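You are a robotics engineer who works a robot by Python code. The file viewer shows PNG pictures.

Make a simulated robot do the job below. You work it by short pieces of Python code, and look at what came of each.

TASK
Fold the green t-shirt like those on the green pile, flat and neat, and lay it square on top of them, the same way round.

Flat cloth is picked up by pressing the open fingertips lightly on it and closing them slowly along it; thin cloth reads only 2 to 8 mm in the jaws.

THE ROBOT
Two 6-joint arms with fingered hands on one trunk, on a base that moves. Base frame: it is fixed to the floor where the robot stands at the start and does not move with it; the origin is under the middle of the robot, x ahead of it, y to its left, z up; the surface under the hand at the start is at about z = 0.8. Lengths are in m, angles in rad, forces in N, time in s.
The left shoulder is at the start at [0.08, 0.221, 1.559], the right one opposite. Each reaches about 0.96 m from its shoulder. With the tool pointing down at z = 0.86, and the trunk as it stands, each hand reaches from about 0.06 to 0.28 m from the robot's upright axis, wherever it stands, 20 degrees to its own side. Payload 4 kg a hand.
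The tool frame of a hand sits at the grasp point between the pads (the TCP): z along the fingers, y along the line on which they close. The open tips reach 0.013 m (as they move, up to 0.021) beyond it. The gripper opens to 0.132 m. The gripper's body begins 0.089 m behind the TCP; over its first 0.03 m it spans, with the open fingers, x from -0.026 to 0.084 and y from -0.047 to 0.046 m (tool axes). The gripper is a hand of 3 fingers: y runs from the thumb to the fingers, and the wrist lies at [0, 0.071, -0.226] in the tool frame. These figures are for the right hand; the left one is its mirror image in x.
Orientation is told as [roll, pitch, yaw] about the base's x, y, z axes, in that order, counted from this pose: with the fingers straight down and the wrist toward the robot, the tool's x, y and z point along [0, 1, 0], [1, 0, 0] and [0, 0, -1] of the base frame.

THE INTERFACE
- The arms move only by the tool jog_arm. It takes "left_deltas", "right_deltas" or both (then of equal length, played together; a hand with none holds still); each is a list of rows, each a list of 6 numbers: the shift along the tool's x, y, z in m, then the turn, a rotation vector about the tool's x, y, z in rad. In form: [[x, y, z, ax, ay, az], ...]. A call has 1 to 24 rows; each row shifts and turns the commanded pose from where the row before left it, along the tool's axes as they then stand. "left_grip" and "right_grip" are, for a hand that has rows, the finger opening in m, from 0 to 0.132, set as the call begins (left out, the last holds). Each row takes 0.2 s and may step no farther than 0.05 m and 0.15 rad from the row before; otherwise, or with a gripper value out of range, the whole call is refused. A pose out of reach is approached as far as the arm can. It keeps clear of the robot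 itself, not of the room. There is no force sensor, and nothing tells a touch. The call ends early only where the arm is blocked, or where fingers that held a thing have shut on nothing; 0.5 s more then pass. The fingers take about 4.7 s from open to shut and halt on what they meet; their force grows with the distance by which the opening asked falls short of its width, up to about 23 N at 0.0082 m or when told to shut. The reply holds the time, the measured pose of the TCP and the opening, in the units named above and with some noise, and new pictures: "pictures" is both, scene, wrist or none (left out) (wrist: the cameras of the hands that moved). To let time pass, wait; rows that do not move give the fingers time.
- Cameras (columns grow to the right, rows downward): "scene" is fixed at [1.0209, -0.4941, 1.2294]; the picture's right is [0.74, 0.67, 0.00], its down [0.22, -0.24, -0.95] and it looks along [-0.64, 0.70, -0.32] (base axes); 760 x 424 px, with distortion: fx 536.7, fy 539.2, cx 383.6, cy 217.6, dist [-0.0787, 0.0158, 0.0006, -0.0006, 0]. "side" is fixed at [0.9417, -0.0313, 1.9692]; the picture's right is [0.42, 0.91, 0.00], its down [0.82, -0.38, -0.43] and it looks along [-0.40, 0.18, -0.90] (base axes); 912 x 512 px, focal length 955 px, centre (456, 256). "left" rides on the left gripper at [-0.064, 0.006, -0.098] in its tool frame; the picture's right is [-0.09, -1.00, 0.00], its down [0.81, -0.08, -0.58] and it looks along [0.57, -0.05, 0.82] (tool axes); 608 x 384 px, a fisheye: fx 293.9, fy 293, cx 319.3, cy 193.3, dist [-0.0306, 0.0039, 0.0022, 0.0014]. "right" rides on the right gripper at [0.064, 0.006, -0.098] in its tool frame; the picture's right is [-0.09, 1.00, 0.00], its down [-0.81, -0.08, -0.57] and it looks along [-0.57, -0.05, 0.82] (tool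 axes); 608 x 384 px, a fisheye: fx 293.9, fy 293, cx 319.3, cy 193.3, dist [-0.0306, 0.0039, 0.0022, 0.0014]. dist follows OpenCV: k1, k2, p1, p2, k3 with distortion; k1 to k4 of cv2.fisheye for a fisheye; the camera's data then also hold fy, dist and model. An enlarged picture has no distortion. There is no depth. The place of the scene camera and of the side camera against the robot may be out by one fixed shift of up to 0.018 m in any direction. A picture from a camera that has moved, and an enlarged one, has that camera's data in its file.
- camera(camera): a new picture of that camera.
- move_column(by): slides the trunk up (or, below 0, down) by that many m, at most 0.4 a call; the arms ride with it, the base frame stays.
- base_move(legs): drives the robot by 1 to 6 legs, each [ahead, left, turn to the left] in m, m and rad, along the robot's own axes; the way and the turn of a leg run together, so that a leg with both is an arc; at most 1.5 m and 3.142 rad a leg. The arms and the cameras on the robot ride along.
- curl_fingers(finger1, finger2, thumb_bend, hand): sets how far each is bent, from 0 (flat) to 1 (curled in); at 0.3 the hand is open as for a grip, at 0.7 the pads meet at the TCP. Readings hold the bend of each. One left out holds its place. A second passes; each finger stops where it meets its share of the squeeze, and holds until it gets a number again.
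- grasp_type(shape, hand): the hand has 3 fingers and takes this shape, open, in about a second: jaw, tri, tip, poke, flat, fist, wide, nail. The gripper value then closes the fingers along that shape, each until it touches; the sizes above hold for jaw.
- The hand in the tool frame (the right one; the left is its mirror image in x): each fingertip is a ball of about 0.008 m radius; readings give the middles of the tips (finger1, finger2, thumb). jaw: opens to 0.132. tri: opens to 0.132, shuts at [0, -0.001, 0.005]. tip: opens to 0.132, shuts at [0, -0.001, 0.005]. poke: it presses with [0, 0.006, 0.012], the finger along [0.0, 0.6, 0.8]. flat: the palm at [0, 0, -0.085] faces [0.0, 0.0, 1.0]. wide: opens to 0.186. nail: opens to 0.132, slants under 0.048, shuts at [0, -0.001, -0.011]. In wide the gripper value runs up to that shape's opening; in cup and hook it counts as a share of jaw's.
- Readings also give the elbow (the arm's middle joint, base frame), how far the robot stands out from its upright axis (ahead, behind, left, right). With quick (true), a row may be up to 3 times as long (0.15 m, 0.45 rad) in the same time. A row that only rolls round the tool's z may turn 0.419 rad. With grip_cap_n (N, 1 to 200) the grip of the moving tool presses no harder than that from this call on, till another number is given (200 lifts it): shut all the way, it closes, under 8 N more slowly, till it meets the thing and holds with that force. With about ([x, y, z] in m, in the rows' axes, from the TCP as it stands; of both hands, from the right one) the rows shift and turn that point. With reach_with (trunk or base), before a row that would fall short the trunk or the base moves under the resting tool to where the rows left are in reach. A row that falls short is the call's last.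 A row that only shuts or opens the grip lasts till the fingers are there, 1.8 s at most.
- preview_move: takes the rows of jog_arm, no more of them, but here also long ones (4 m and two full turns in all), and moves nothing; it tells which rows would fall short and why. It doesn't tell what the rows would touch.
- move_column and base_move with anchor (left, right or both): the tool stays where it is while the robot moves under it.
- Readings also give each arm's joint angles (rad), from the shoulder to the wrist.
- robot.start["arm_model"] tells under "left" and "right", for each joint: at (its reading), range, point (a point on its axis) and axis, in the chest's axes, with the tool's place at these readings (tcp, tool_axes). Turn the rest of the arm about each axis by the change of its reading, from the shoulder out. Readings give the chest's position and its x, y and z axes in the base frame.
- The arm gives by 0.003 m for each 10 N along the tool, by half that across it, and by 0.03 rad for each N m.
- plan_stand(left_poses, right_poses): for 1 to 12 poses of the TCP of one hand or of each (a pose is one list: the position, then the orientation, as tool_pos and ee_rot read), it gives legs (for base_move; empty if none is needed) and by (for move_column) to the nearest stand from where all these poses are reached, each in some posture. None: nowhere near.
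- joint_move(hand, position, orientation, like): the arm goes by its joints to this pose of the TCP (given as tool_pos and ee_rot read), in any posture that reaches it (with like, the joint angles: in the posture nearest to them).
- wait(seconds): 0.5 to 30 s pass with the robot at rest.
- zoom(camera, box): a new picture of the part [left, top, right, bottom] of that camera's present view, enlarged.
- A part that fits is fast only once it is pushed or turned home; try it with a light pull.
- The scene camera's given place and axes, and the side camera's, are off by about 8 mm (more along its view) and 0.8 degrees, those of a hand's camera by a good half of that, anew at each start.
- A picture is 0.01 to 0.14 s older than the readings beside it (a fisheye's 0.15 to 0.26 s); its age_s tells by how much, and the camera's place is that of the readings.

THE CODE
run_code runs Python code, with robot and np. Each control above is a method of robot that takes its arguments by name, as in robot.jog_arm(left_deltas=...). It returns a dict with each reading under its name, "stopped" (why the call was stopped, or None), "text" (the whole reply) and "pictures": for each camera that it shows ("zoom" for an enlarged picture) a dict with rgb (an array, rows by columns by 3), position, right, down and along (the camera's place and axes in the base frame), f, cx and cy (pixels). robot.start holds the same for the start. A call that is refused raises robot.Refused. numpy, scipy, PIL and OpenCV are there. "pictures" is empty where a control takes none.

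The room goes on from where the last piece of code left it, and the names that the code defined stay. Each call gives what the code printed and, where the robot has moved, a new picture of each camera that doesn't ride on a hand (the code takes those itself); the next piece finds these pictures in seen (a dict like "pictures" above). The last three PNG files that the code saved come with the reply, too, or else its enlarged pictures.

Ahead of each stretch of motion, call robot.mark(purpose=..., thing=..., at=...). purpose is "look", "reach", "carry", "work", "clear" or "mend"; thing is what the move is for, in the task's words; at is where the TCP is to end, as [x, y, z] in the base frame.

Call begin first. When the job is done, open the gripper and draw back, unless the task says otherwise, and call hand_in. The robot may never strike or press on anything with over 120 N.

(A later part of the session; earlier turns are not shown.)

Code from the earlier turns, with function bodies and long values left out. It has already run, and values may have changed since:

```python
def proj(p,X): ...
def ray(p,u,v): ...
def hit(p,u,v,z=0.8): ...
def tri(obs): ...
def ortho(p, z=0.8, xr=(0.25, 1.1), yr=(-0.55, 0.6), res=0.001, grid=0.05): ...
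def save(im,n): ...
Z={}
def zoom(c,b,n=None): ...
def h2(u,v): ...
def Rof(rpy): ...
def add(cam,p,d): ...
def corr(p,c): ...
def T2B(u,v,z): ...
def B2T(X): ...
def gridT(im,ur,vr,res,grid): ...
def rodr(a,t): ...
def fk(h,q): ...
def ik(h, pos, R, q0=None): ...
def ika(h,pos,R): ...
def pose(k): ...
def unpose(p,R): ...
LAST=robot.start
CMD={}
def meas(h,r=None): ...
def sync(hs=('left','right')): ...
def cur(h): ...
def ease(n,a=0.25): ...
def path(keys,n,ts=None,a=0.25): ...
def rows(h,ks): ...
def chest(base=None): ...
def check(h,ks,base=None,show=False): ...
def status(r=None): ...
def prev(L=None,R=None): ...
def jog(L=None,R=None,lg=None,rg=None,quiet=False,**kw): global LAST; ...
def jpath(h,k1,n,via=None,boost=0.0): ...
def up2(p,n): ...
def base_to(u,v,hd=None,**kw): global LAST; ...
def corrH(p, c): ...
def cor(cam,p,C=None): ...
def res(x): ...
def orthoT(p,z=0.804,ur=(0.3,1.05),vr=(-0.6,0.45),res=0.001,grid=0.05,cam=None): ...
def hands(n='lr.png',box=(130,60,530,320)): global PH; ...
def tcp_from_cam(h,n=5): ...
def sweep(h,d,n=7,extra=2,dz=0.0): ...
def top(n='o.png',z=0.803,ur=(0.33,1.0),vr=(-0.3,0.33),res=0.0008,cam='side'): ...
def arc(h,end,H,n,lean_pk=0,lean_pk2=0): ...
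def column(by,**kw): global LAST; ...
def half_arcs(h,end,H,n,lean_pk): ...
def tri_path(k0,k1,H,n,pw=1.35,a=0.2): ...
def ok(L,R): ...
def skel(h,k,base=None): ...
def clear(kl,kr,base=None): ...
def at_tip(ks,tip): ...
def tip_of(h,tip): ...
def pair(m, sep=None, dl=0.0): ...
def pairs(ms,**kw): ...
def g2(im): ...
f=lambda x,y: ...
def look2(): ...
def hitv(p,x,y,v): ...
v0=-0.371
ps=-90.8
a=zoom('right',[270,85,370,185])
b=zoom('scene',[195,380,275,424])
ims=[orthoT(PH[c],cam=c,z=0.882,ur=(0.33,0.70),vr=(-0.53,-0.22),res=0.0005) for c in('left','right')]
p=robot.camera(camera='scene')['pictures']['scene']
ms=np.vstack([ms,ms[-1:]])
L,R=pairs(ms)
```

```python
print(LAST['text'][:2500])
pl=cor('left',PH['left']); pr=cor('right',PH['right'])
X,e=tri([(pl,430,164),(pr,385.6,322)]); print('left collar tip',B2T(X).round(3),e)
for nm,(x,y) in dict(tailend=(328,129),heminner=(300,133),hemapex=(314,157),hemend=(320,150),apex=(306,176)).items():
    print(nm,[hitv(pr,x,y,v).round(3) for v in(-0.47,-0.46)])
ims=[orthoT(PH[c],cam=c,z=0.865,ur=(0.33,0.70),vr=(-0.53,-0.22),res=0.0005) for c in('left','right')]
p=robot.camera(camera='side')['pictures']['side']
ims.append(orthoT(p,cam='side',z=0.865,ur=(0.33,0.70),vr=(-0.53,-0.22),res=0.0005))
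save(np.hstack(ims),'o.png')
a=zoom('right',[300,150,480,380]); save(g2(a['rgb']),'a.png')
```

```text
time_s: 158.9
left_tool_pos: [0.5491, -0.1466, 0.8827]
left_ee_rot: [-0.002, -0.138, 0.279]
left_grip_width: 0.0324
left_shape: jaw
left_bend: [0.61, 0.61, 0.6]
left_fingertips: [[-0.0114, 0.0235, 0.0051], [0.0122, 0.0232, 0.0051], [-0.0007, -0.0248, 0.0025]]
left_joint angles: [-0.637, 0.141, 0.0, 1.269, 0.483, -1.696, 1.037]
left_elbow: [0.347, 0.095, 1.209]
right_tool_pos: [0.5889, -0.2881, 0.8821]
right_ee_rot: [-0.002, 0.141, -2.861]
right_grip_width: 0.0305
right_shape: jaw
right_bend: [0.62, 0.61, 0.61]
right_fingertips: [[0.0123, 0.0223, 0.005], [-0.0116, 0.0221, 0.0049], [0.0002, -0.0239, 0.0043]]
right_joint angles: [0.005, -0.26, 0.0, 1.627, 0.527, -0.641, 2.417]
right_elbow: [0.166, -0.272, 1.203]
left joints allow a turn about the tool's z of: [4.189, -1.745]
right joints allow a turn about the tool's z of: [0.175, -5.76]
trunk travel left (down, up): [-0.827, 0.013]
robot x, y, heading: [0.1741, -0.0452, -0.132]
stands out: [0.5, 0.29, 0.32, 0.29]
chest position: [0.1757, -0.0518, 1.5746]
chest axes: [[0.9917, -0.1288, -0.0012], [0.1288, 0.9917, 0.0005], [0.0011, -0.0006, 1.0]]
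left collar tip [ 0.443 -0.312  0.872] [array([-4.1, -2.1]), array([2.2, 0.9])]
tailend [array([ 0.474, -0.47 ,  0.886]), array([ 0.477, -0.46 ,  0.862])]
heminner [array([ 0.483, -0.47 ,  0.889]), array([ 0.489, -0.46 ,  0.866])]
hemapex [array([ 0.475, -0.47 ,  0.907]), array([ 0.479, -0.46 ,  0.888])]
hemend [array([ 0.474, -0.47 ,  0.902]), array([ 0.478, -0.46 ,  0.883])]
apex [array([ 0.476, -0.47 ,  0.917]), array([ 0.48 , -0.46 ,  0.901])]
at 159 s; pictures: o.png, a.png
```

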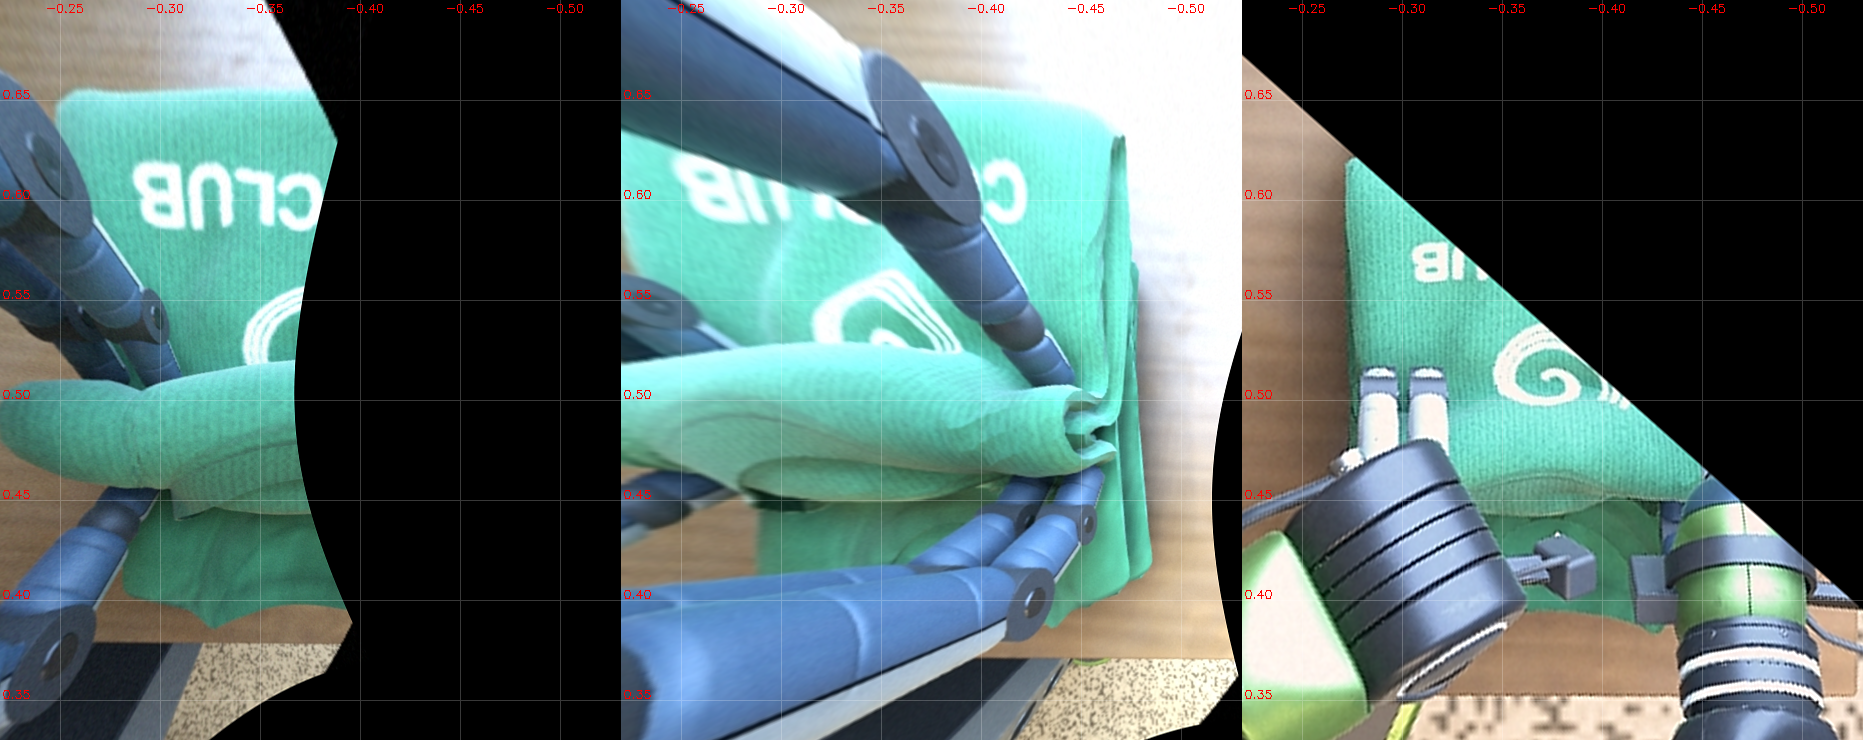

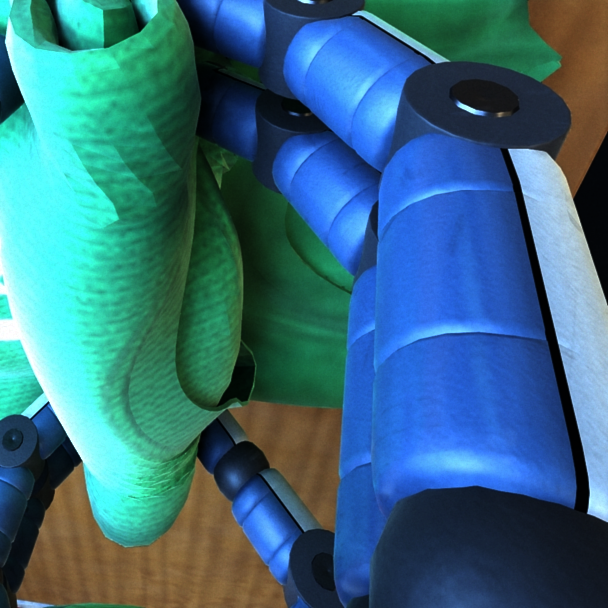

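```python
ms=path([[0.483,v0,0.882,ps,8,0],[0.485,v0,0.897,ps,11,0],[0.496,v0,0.907,ps,15,0],[0.508,v0,0.908,ps,18,0]],7,a=0.15)[:,:5]
L,R=pairs(ms)
print(np.round(ms,3))
if ok(L,R):
    robot.mark(purpose='work',thing='spread the collar end of the green t-shirt flat on the pile',at=[float(x) for x in T2B(0.508,v0,0.908)])
    jog(L,R,lg=0.062,rg=0.062,grip_cap_n=200)
    look2()
def tipsT(h):
    r=LAST; p=np.array(r[h+'_tool_pos']); Rm=CMD[h][1]
    return np.array([B2T(p+Rm@np.array(t)) for t in r[h+'_fingertips']]).round(4)
print(tipsT('left'),tipsT('right'))
```

```text
[[  0.483  -0.371   0.888 -90.8     9.069]
 [  0.485  -0.371   0.896 -90.8    10.642]
 [  0.487  -0.371   0.901 -90.8    12.214]
 [  0.492  -0.371   0.905 -90.8    13.786]
 [  0.497  -0.371   0.907 -90.8    15.358]
 [  0.503  -0.371   0.908 -90.8    16.931]
 [  0.508  -0.371   0.908 -90.8    18.   ]]
left_deltas 7 step 0.0076 0.027 min margin 0.29
right_deltas 7 step 0.0076 0.027 min margin 0.58
every row is in reach
t 160.7 stopped None base [ 0.154 -0.094] -24.4 cz 1.5746
  left [ 0.508  -0.2992  0.9085] [-0.8 17.8 -0.2] err mm [-1.  -1.2  0.5] w 0.0614 tips [[0.0387, 0.0049], [0.0379, 0.0045], [-0.0401, 0.0037]] q [-0.672, 0.099, 0.0, 1.408, 0.342, -1.688, 1.089]
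  right [ 0.5058 -0.4462  0.9075] [179.5  17.9  -0.3] err mm [-1.2 -2.2 -0.5] w 0.0614 tips [[0.0388, 0.0049], [0.0386, 0.0057], [-0.0399, 0.0038]] q [0.019, -0.288, 0.0, 1.663, 0.759, -0.538, 2.217]
[[ 0.5462 -0.3115  0.9158]
 [ 0.5456 -0.2881  0.9159]
 [ 0.471  -0.2989  0.8926]] [[ 0.4703 -0.4577  0.8908]
 [ 0.471  -0.4335  0.8902]
 [ 0.5449 -0.447   0.9162]]
at 161 s; pictures: scene, side, lr.png, lr2.png, z_a.png
```

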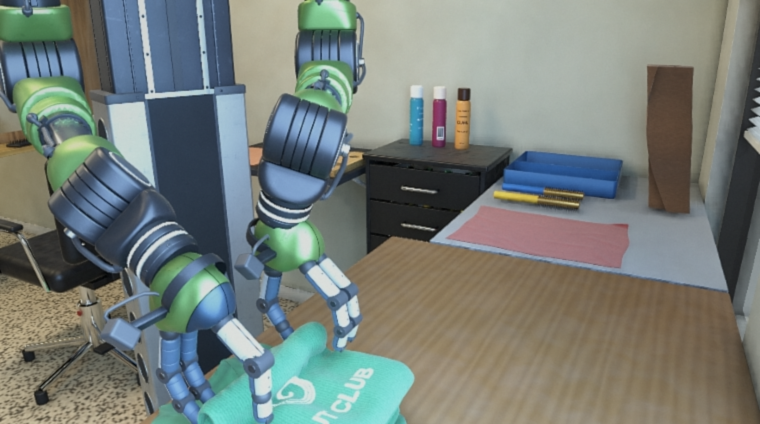

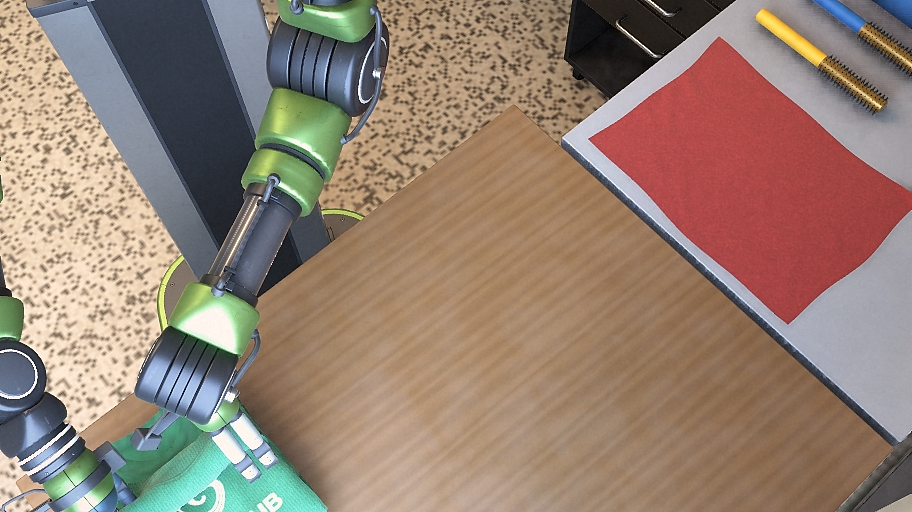

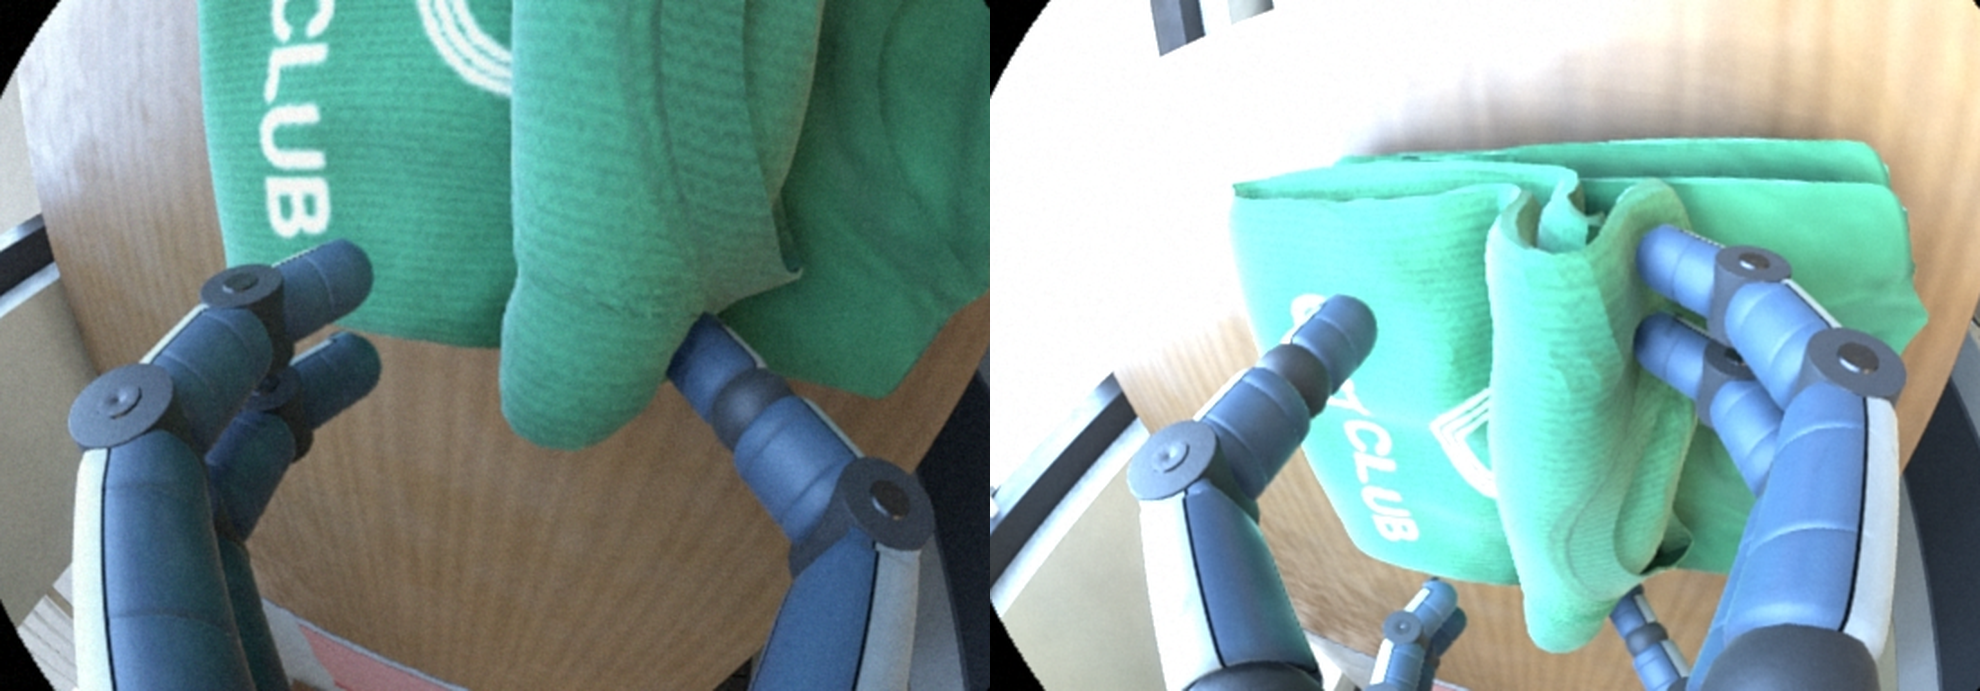

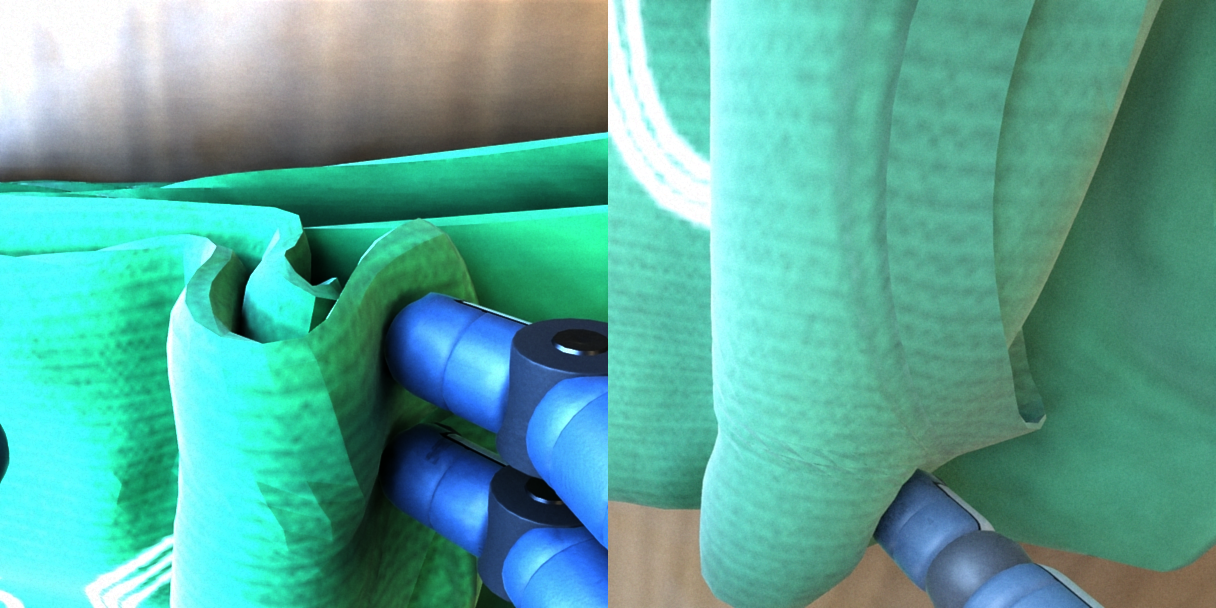

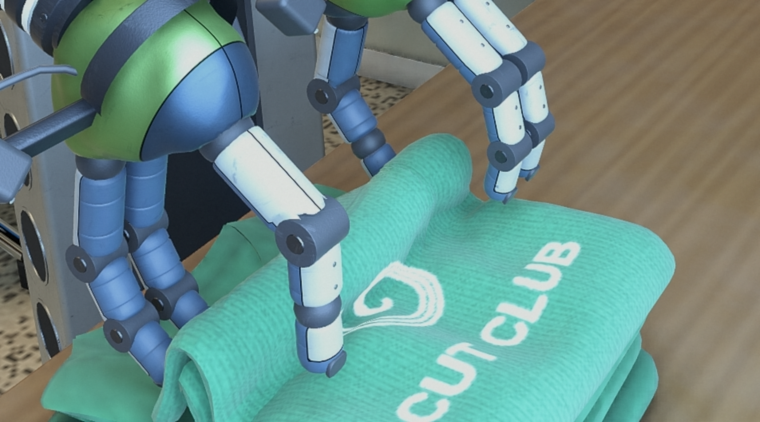

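```python
tl=[0,-0.040,0.004]; tr=[0,0.0387,0.005]
kl=tip_of('left',tl); kr=tip_of('right',tr); print(kl.round(4),kr.round(4))
L=at_tip(path([kl,[0.479,-0.309,0.888,kl[3],19,-3],[0.479,-0.314,0.8735,kl[3],20,-6]],5),tl)
R=at_tip(path([kr,[0.476,-0.443,0.886,kr[3],19,0],[0.474,-0.442,0.8735,kr[3],20,0]],5),tr)
print([clear(a,b) for a,b in zip(L,R)])
if ok(L,R):
    jog(L,R)
    look2()
    print(tipsT('left'),tipsT('right'))
```

```text
[ 0.4722 -0.2975  0.8918 -0.7608 17.9984 -0.2472] [  0.4717  -0.4435   0.8913 179.2392  17.9984  -0.2472]
[(0.018, 6, 4), (0.015, 6, 4), (0.014, 6, 4), (0.013, 6, 4), (0.014, 6, 4)]
left_deltas 5 step 0.007 0.025 min margin 0.33
right_deltas 5 step 0.0046 0.011 min margin 0.78
every row is in reach
t 162.3 stopped None base [ 0.154 -0.094] -24.4 cz 1.5747
  left [ 0.5141 -0.3151  0.8918] [-0.9 20.  -5.8] err mm [-1.1 -1.   0.8] w 0.0614 tips [[0.0387, 0.0049], [0.0379, 0.0045], [-0.0401, 0.0037]] q [-0.67, 0.094, 0.0, 1.36, 0.342, -1.557, 1.004]
  right [ 0.5076 -0.4449  0.8933] [179.3  19.7   0.3] err mm [-1.1 -2.4  1.9] w 0.0606 tips [[0.0388, 0.0049], [0.037, 0.0045], [-0.0399, 0.0038]] q [0.028, -0.278, 0.0, 1.597, 0.901, -0.496, 2.077]
[[ 0.5515 -0.3279  0.9016]
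 [ 0.5517 -0.3046  0.8995]
 [ 0.4776 -0.3152  0.8746]] [[ 0.4726 -0.4564  0.8754]
 [ 0.4745 -0.4321  0.8765]
 [ 0.5464 -0.4456  0.9034]]
at 163 s; pictures: scene, side, lr.png, lr2.png, z_a.png
```

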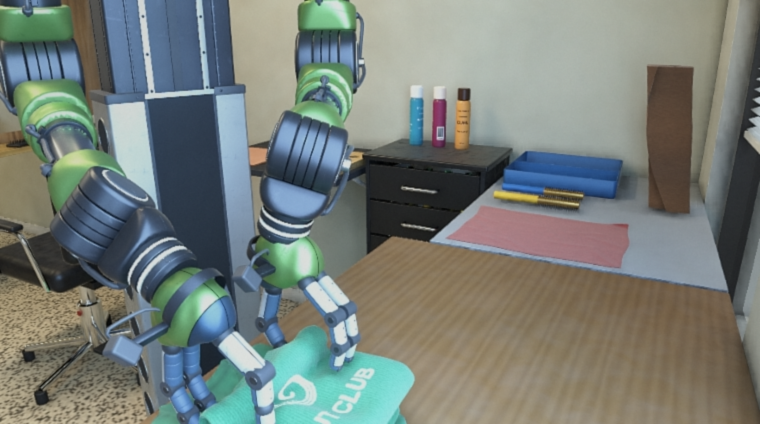

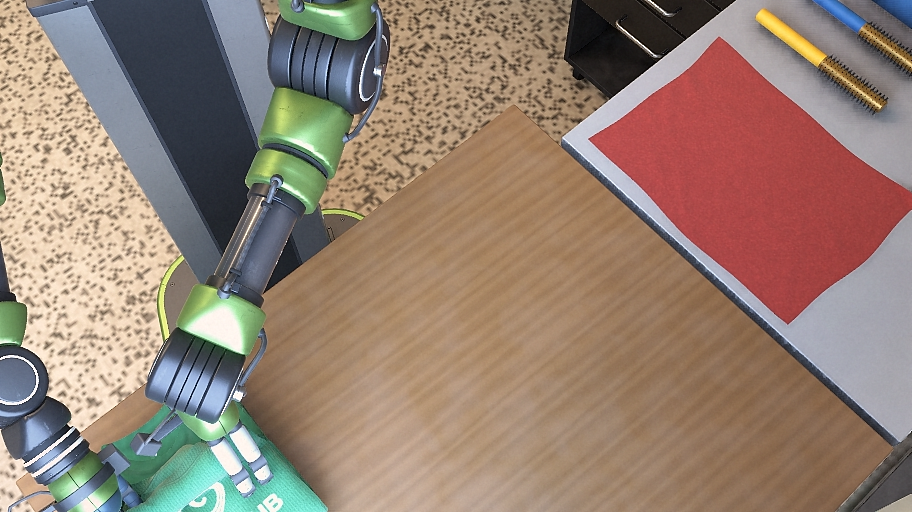

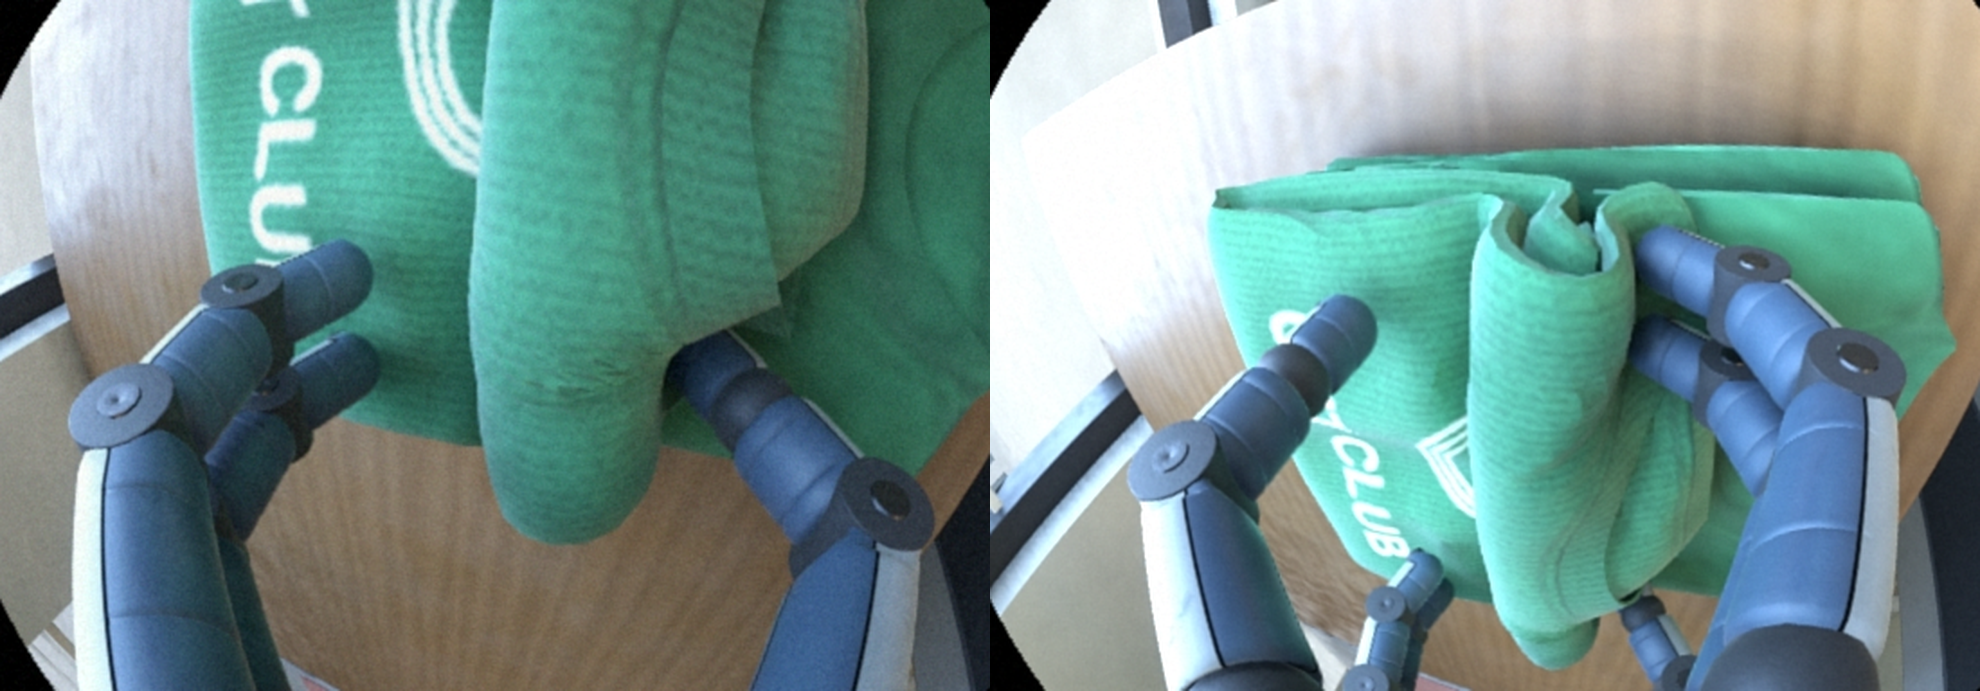

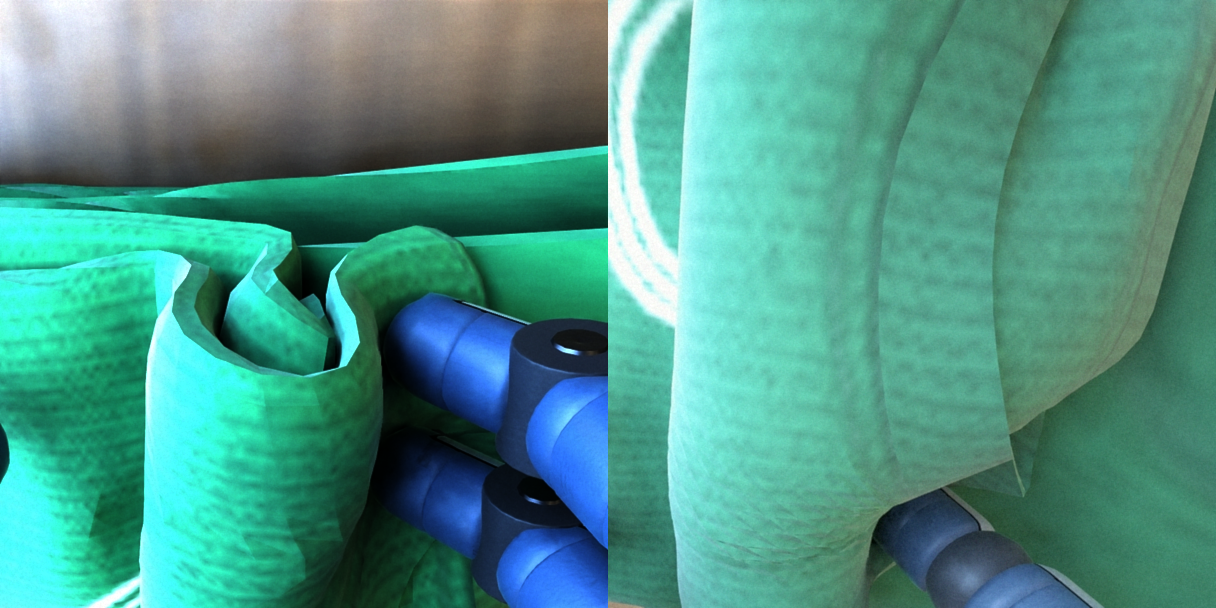

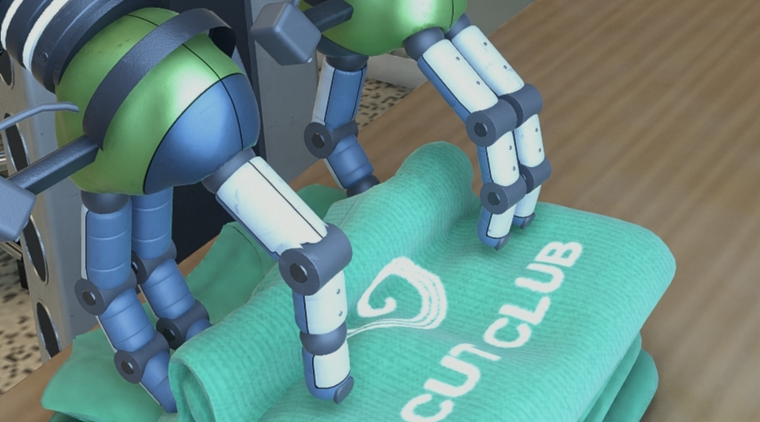

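```python
a=zoom('left',[370,130,490,250]); b=zoom('right',[335,300,435,400]); 
save(np.hstack([g2(a['rgb']) if 0 else a['rgb'],g2(b['rgb'])]),'a.png')
p=robot.camera(camera='side')['pictures']['side']
c=zoom('side',[110,400,290,512],'s')
```

```text
Traceback (most recent call last):
  File "code79", line 1, in <module>
    a=zoom('left',[370,130,490,250]); b=zoom('right',[335,300,435,400]);
                                        ~~~~^^^^^^^^^^^^^^^^^^^^^^^^^^^
  File "code5", line 3, in zoom
    r=robot.zoom(camera=c,box=[int(v) for v in b]); p=r['pictures']['zoom']
Refused: 400 is not a number from 0 to 384
at 163 s; pictures: 360_zoom.png
```

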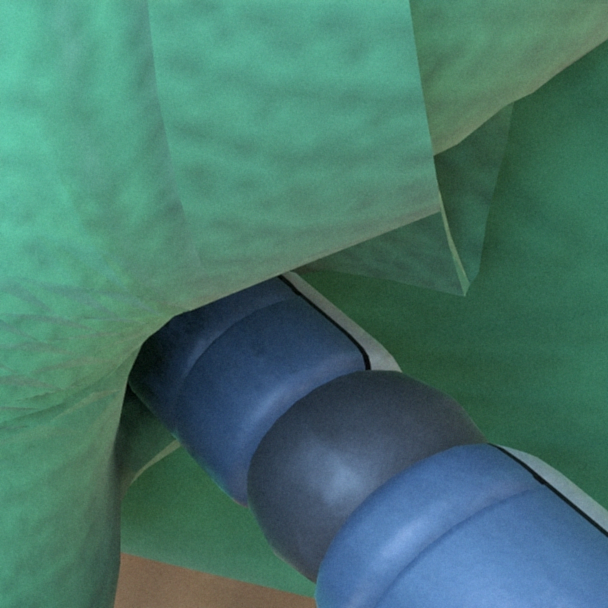

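```python
b=zoom('right',[335,284,435,384]); save(g2(b['rgb']),'a.png')
c=zoom('side',[110,400,290,512],'s')
```

```text
at 163 s; pictures: a.png, z_s.png
```

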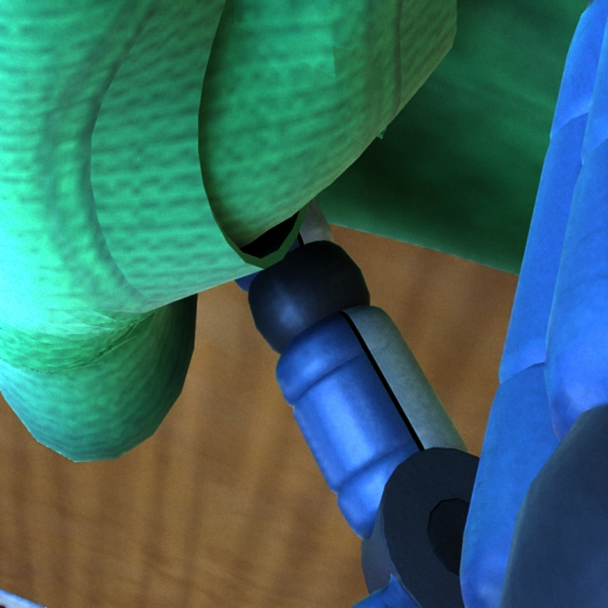

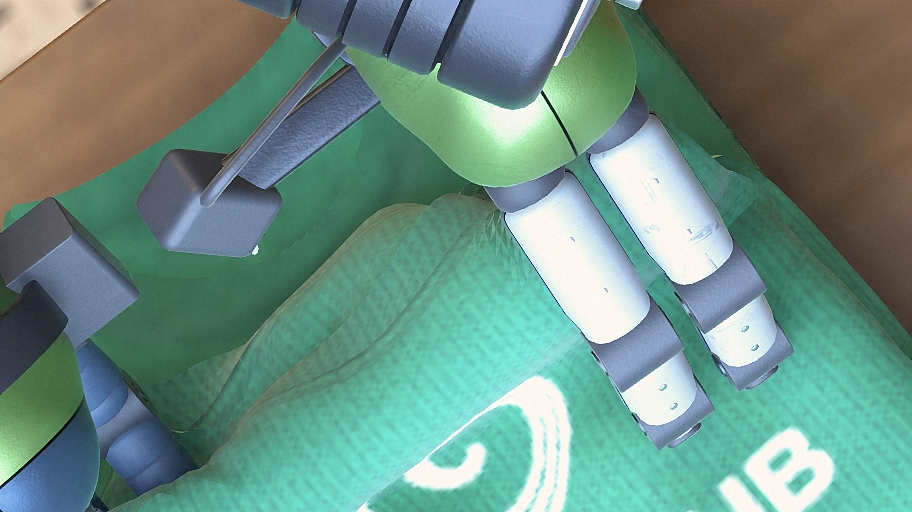

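```python
kl=tip_of('left',tl); kr=tip_of('right',tr)
L=at_tip(path([kl,[0.476,-0.314,0.8712,kl[3],20,-6],[0.444,-0.313,0.8708,kl[3],20,-6]],7,a=0.15),tl)
R=at_tip(path([kr,[0.471,-0.442,0.874,kr[3],20,0],[0.439,-0.442,0.8735,kr[3],20,0]],7,a=0.15),tr)
print([clear(a,b) for a,b in zip(L,R)])
if ok(L,R):
    jog(L,R)
    look2()
    print(tipsT('left'),tipsT('right'))
```

```text
[(0.014, 6, 4), (0.014, 6, 4), (0.014, 6, 4), (0.014, 6, 4), (0.014, 6, 4), (0.015, 6, 4), (0.015, 6, 4)]
left_deltas 7 step 0.0062 0.0 min margin 0.46
right_deltas 7 step 0.0055 0.0 min margin 0.8
every row is in reach
t 164.6 stopped None base [ 0.154 -0.094] -24.4 cz 1.5746
  left [ 0.4808 -0.3144  0.8905] [-0.7 20.1 -6. ] err mm [ 0.6 -1.3  2.2] w 0.0602 tips [[0.0387, 0.0049], [0.0379, 0.0045], [-0.039, 0.0036]] q [-0.745, 0.051, 0.0, 1.408, 0.349, -1.532, 1.079]
  right [ 0.4734 -0.4443  0.8916] [179.3  19.8   0.3] err mm [-0.3 -1.8  0.2] w 0.0613 tips [[0.0379, 0.0053], [0.0386, 0.0057], [-0.0399, 0.0038]] q [0.094, -0.354, 0.0, 1.649, 0.991, -0.532, 1.955]
[[ 0.5182 -0.3271  0.9003]
 [ 0.5184 -0.3038  0.8982]
 [ 0.4454 -0.3142  0.8737]] [[ 0.4394 -0.4554  0.8736]
 [ 0.4392 -0.4316  0.8731]
 [ 0.5122 -0.445   0.9017]]
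at 165 s; pictures: scene, side, lr.png, lr2.png, z_a.png
```

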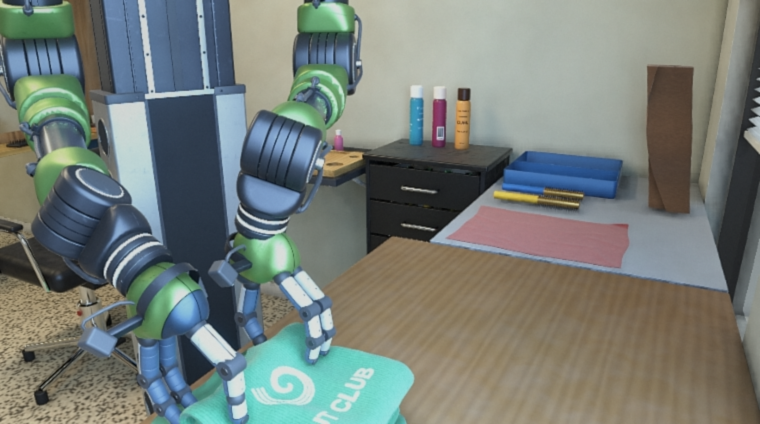

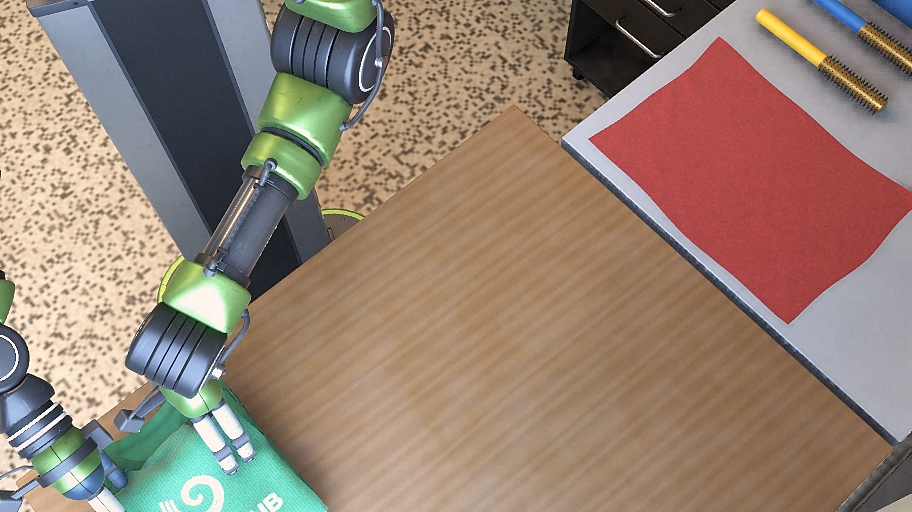

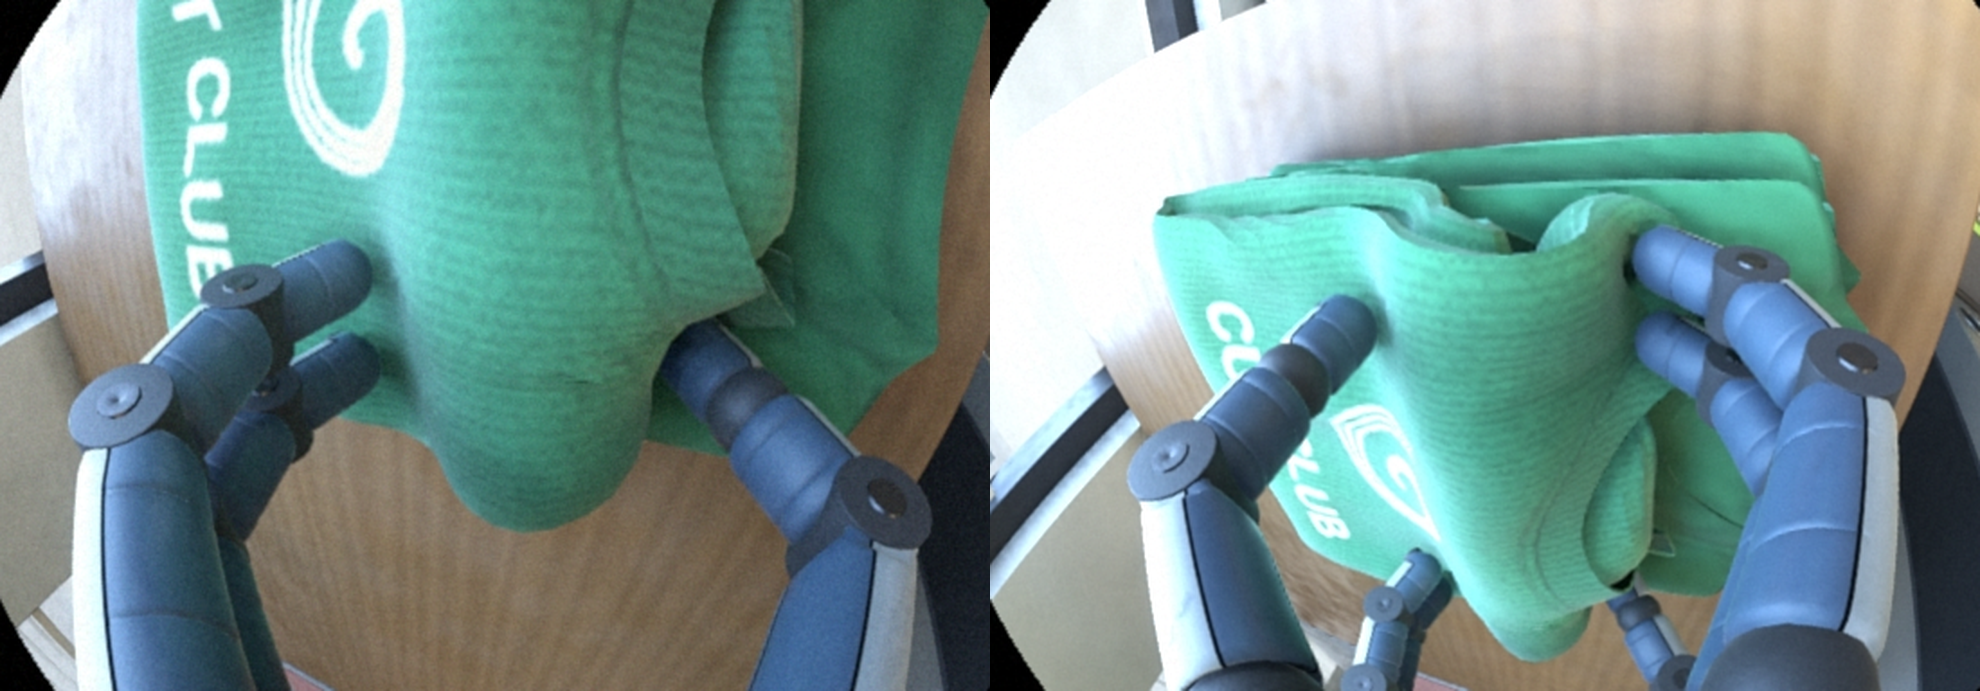

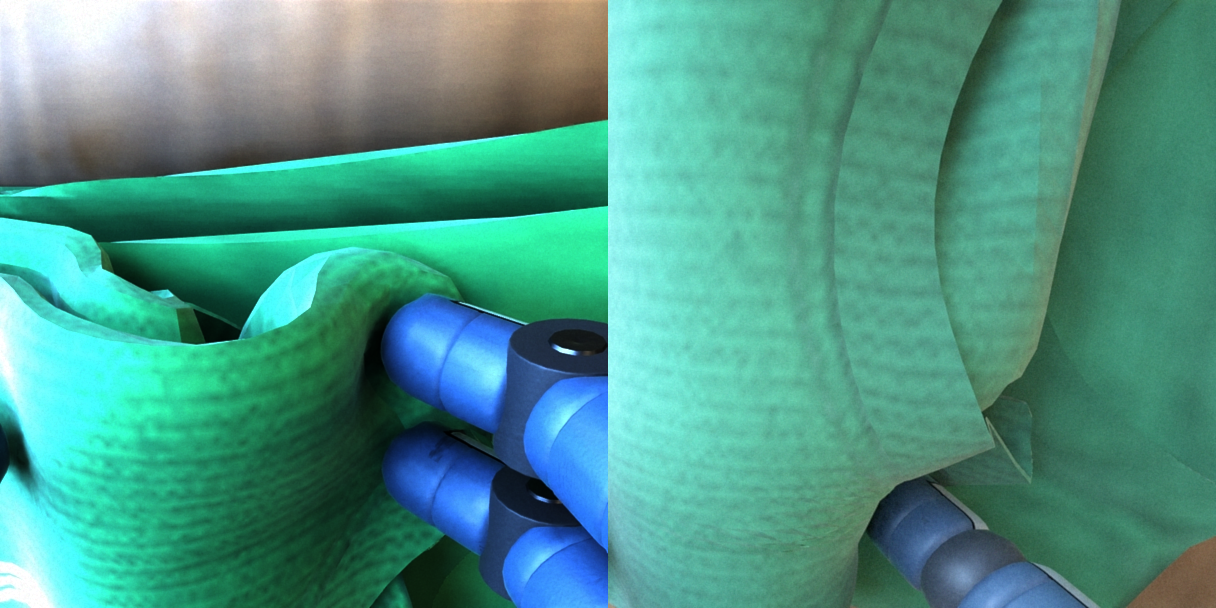

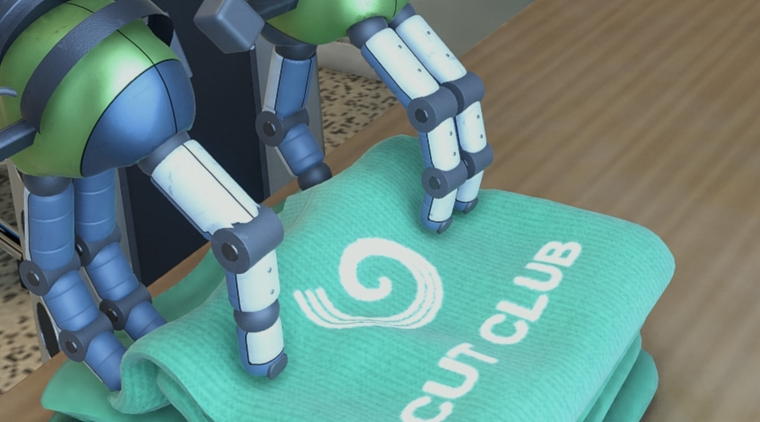

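```python
kl=tip_of('left',tl); kr=tip_of('right',tr)
L=at_tip(path([kl,[0.436,-0.313,0.8708,kl[3],23,-6],[0.413,-0.313,0.8703,kl[3],28,-6]],7,a=0.15),tl)
R=at_tip(path([kr,[0.433,-0.442,0.8725,kr[3],23,0],[0.413,-0.442,0.8715,kr[3],28,0]],7,a=0.15),tr)
print([clear(a,b) for a,b in zip(L,R)])
if ok(L,R):
    jog(L,R)
    look2()
    print(tipsT('left'),tipsT('right'))
```

```text
[(0.015, 6, 4), (0.015, 6, 4), (0.015, 6, 4), (0.015, 6, 4), (0.014, 6, 4), (0.014, 6, 4), (0.014, 6, 4)]
left_deltas 7 step 0.0069 0.022 min margin 0.48
right_deltas 7 step 0.0062 0.022 min margin 0.71
every row is in reach
t 166.5 stopped None base [ 0.154 -0.094] -24.4 cz 1.5746
  left [ 0.4473 -0.3146  0.8956] [-0.5 27.9 -5.9] err mm [ 0.8 -1.5  3. ] w 0.0613 tips [[0.0387, 0.0049], [0.0379, 0.0045], [-0.04, 0.0039]] q [-0.908, -0.005, 0.0, 1.477, 0.227, -1.452, 1.241]
  right [ 0.4449 -0.4445  0.8949] [179.3  28.    0.2] err mm [ 0.1 -2.   0.8] w 0.0607 tips [[0.0379, 0.0053], [0.0378, 0.005], [-0.0399, 0.0038]] q [0.241, -0.442, 0.0, 1.646, 1.421, -0.611, 1.482]
[[ 0.483  -0.3274  0.9105]
 [ 0.4835 -0.304   0.9085]
 [ 0.4138 -0.314   0.8733]] [[ 0.4138 -0.4556  0.8724]
 [ 0.414  -0.4316  0.8728]
 [ 0.4819 -0.4452  0.9103]]
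at 167 s; pictures: scene, side, lr.png, lr2.png, z_a.png
```

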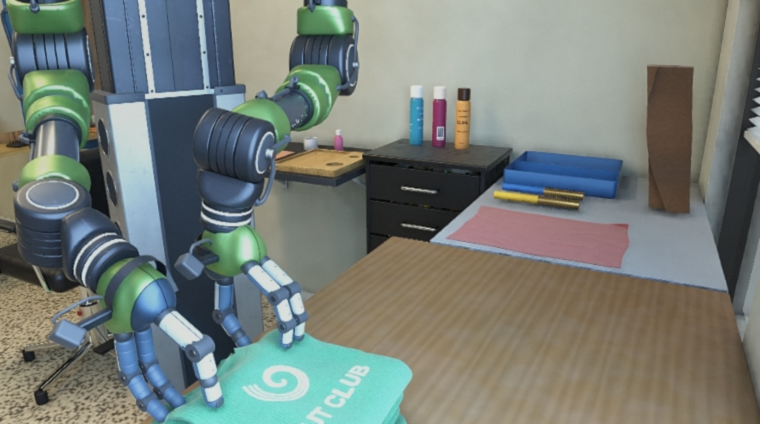

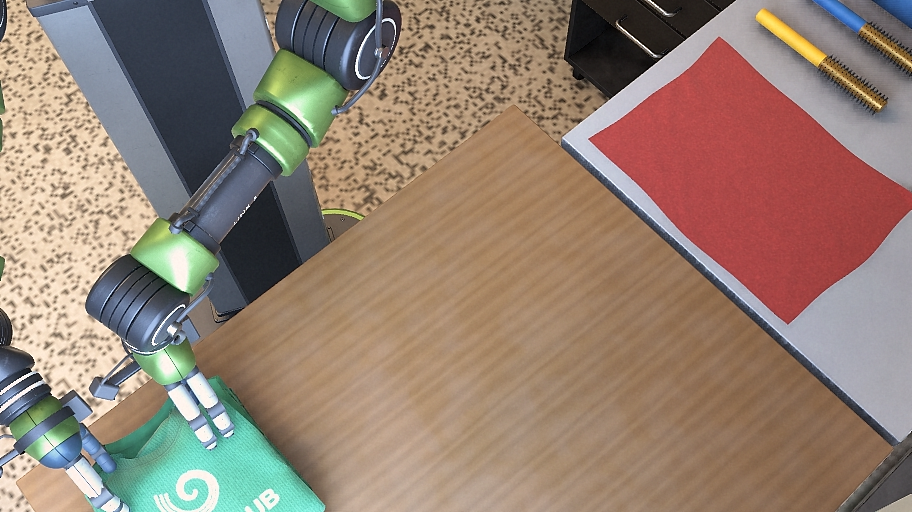

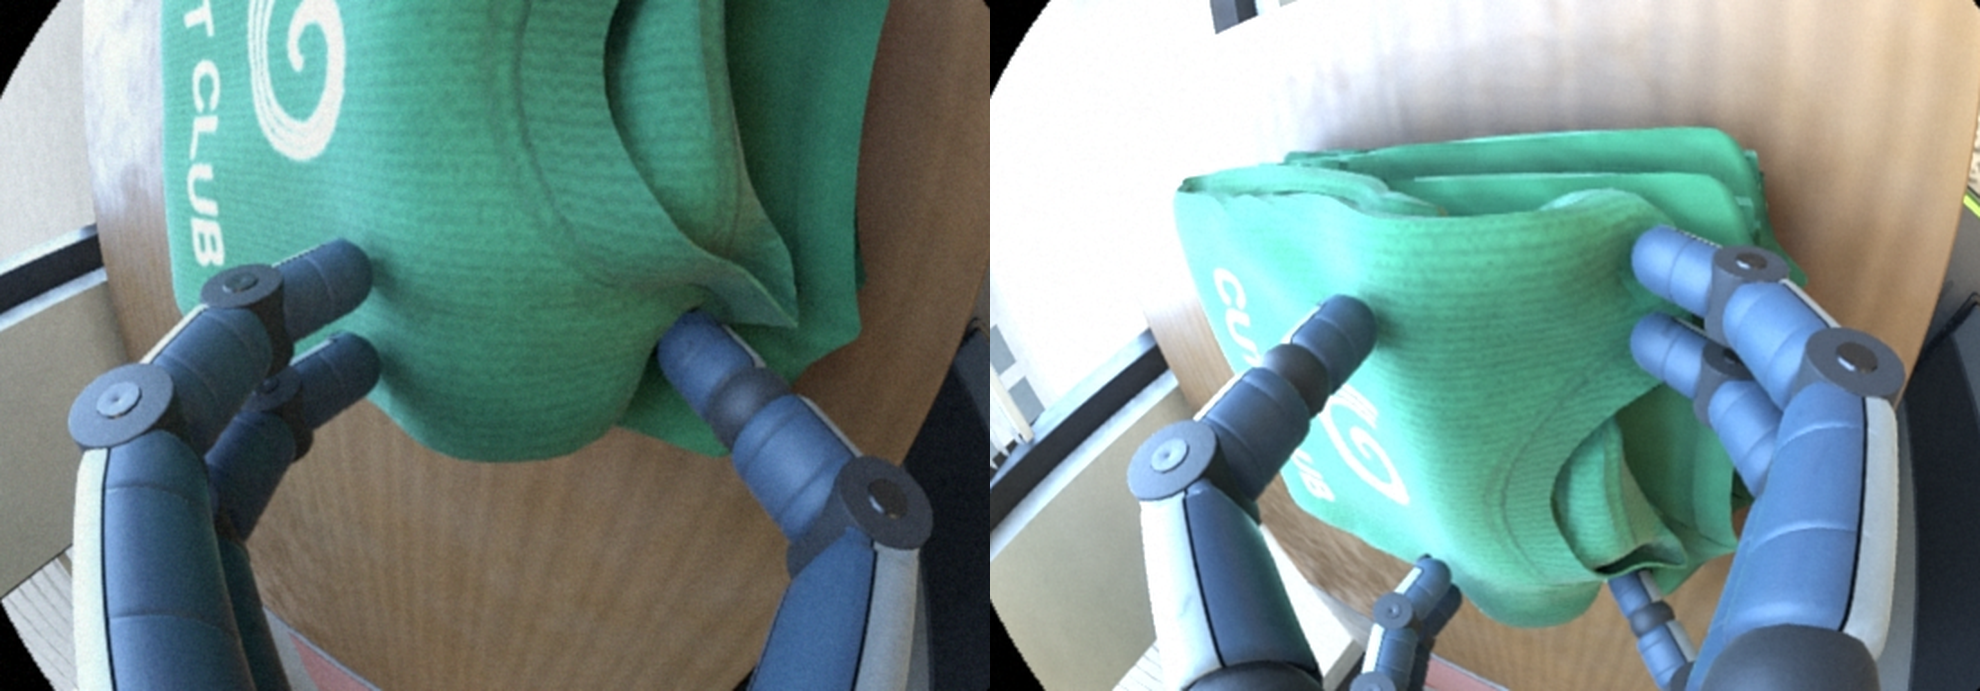

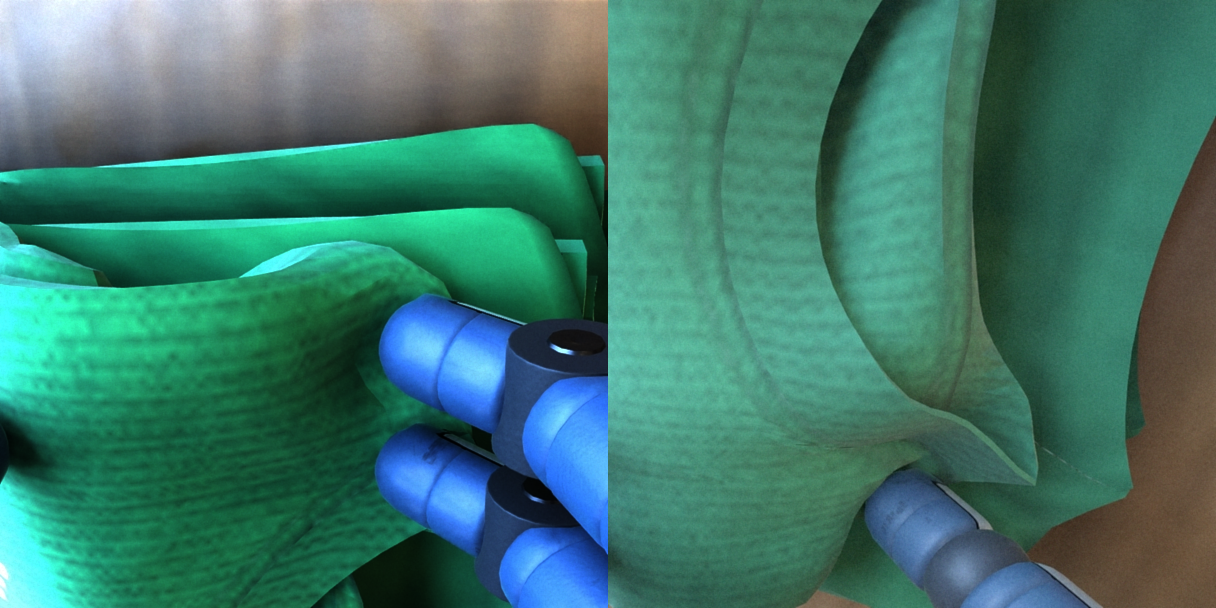

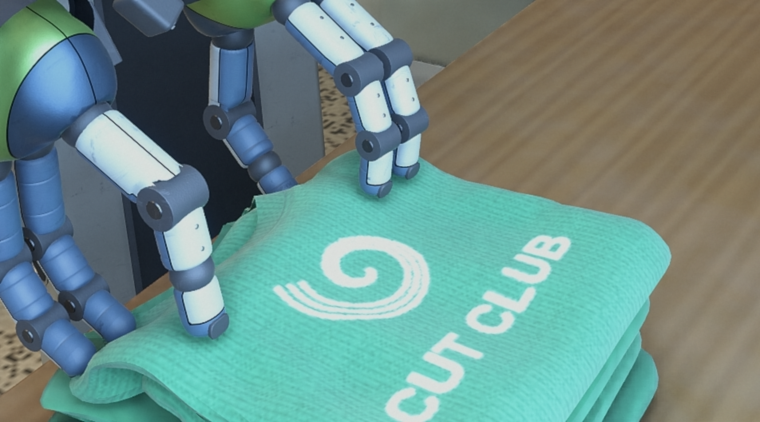

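```python
ims=[orthoT(PH[c],cam=c,z=0.875,ur=(0.33,0.70),vr=(-0.53,-0.22),res=0.0005) for c in('left','right')]
p=robot.camera(camera='side')['pictures']['side']
ims.append(orthoT(p,cam='side',z=0.875,ur=(0.33,0.70),vr=(-0.53,-0.22),res=0.0005))
save(np.hstack(ims),'o.png')
a=zoom('right',[170,60,310,160]); Z['rb']=a; save(g2(a['rgb']),'a.png')
c=zoom('side',[70,360,340,512],'s')
```

```text
at 167 s; pictures: o.png, a.png, z_s.png
```

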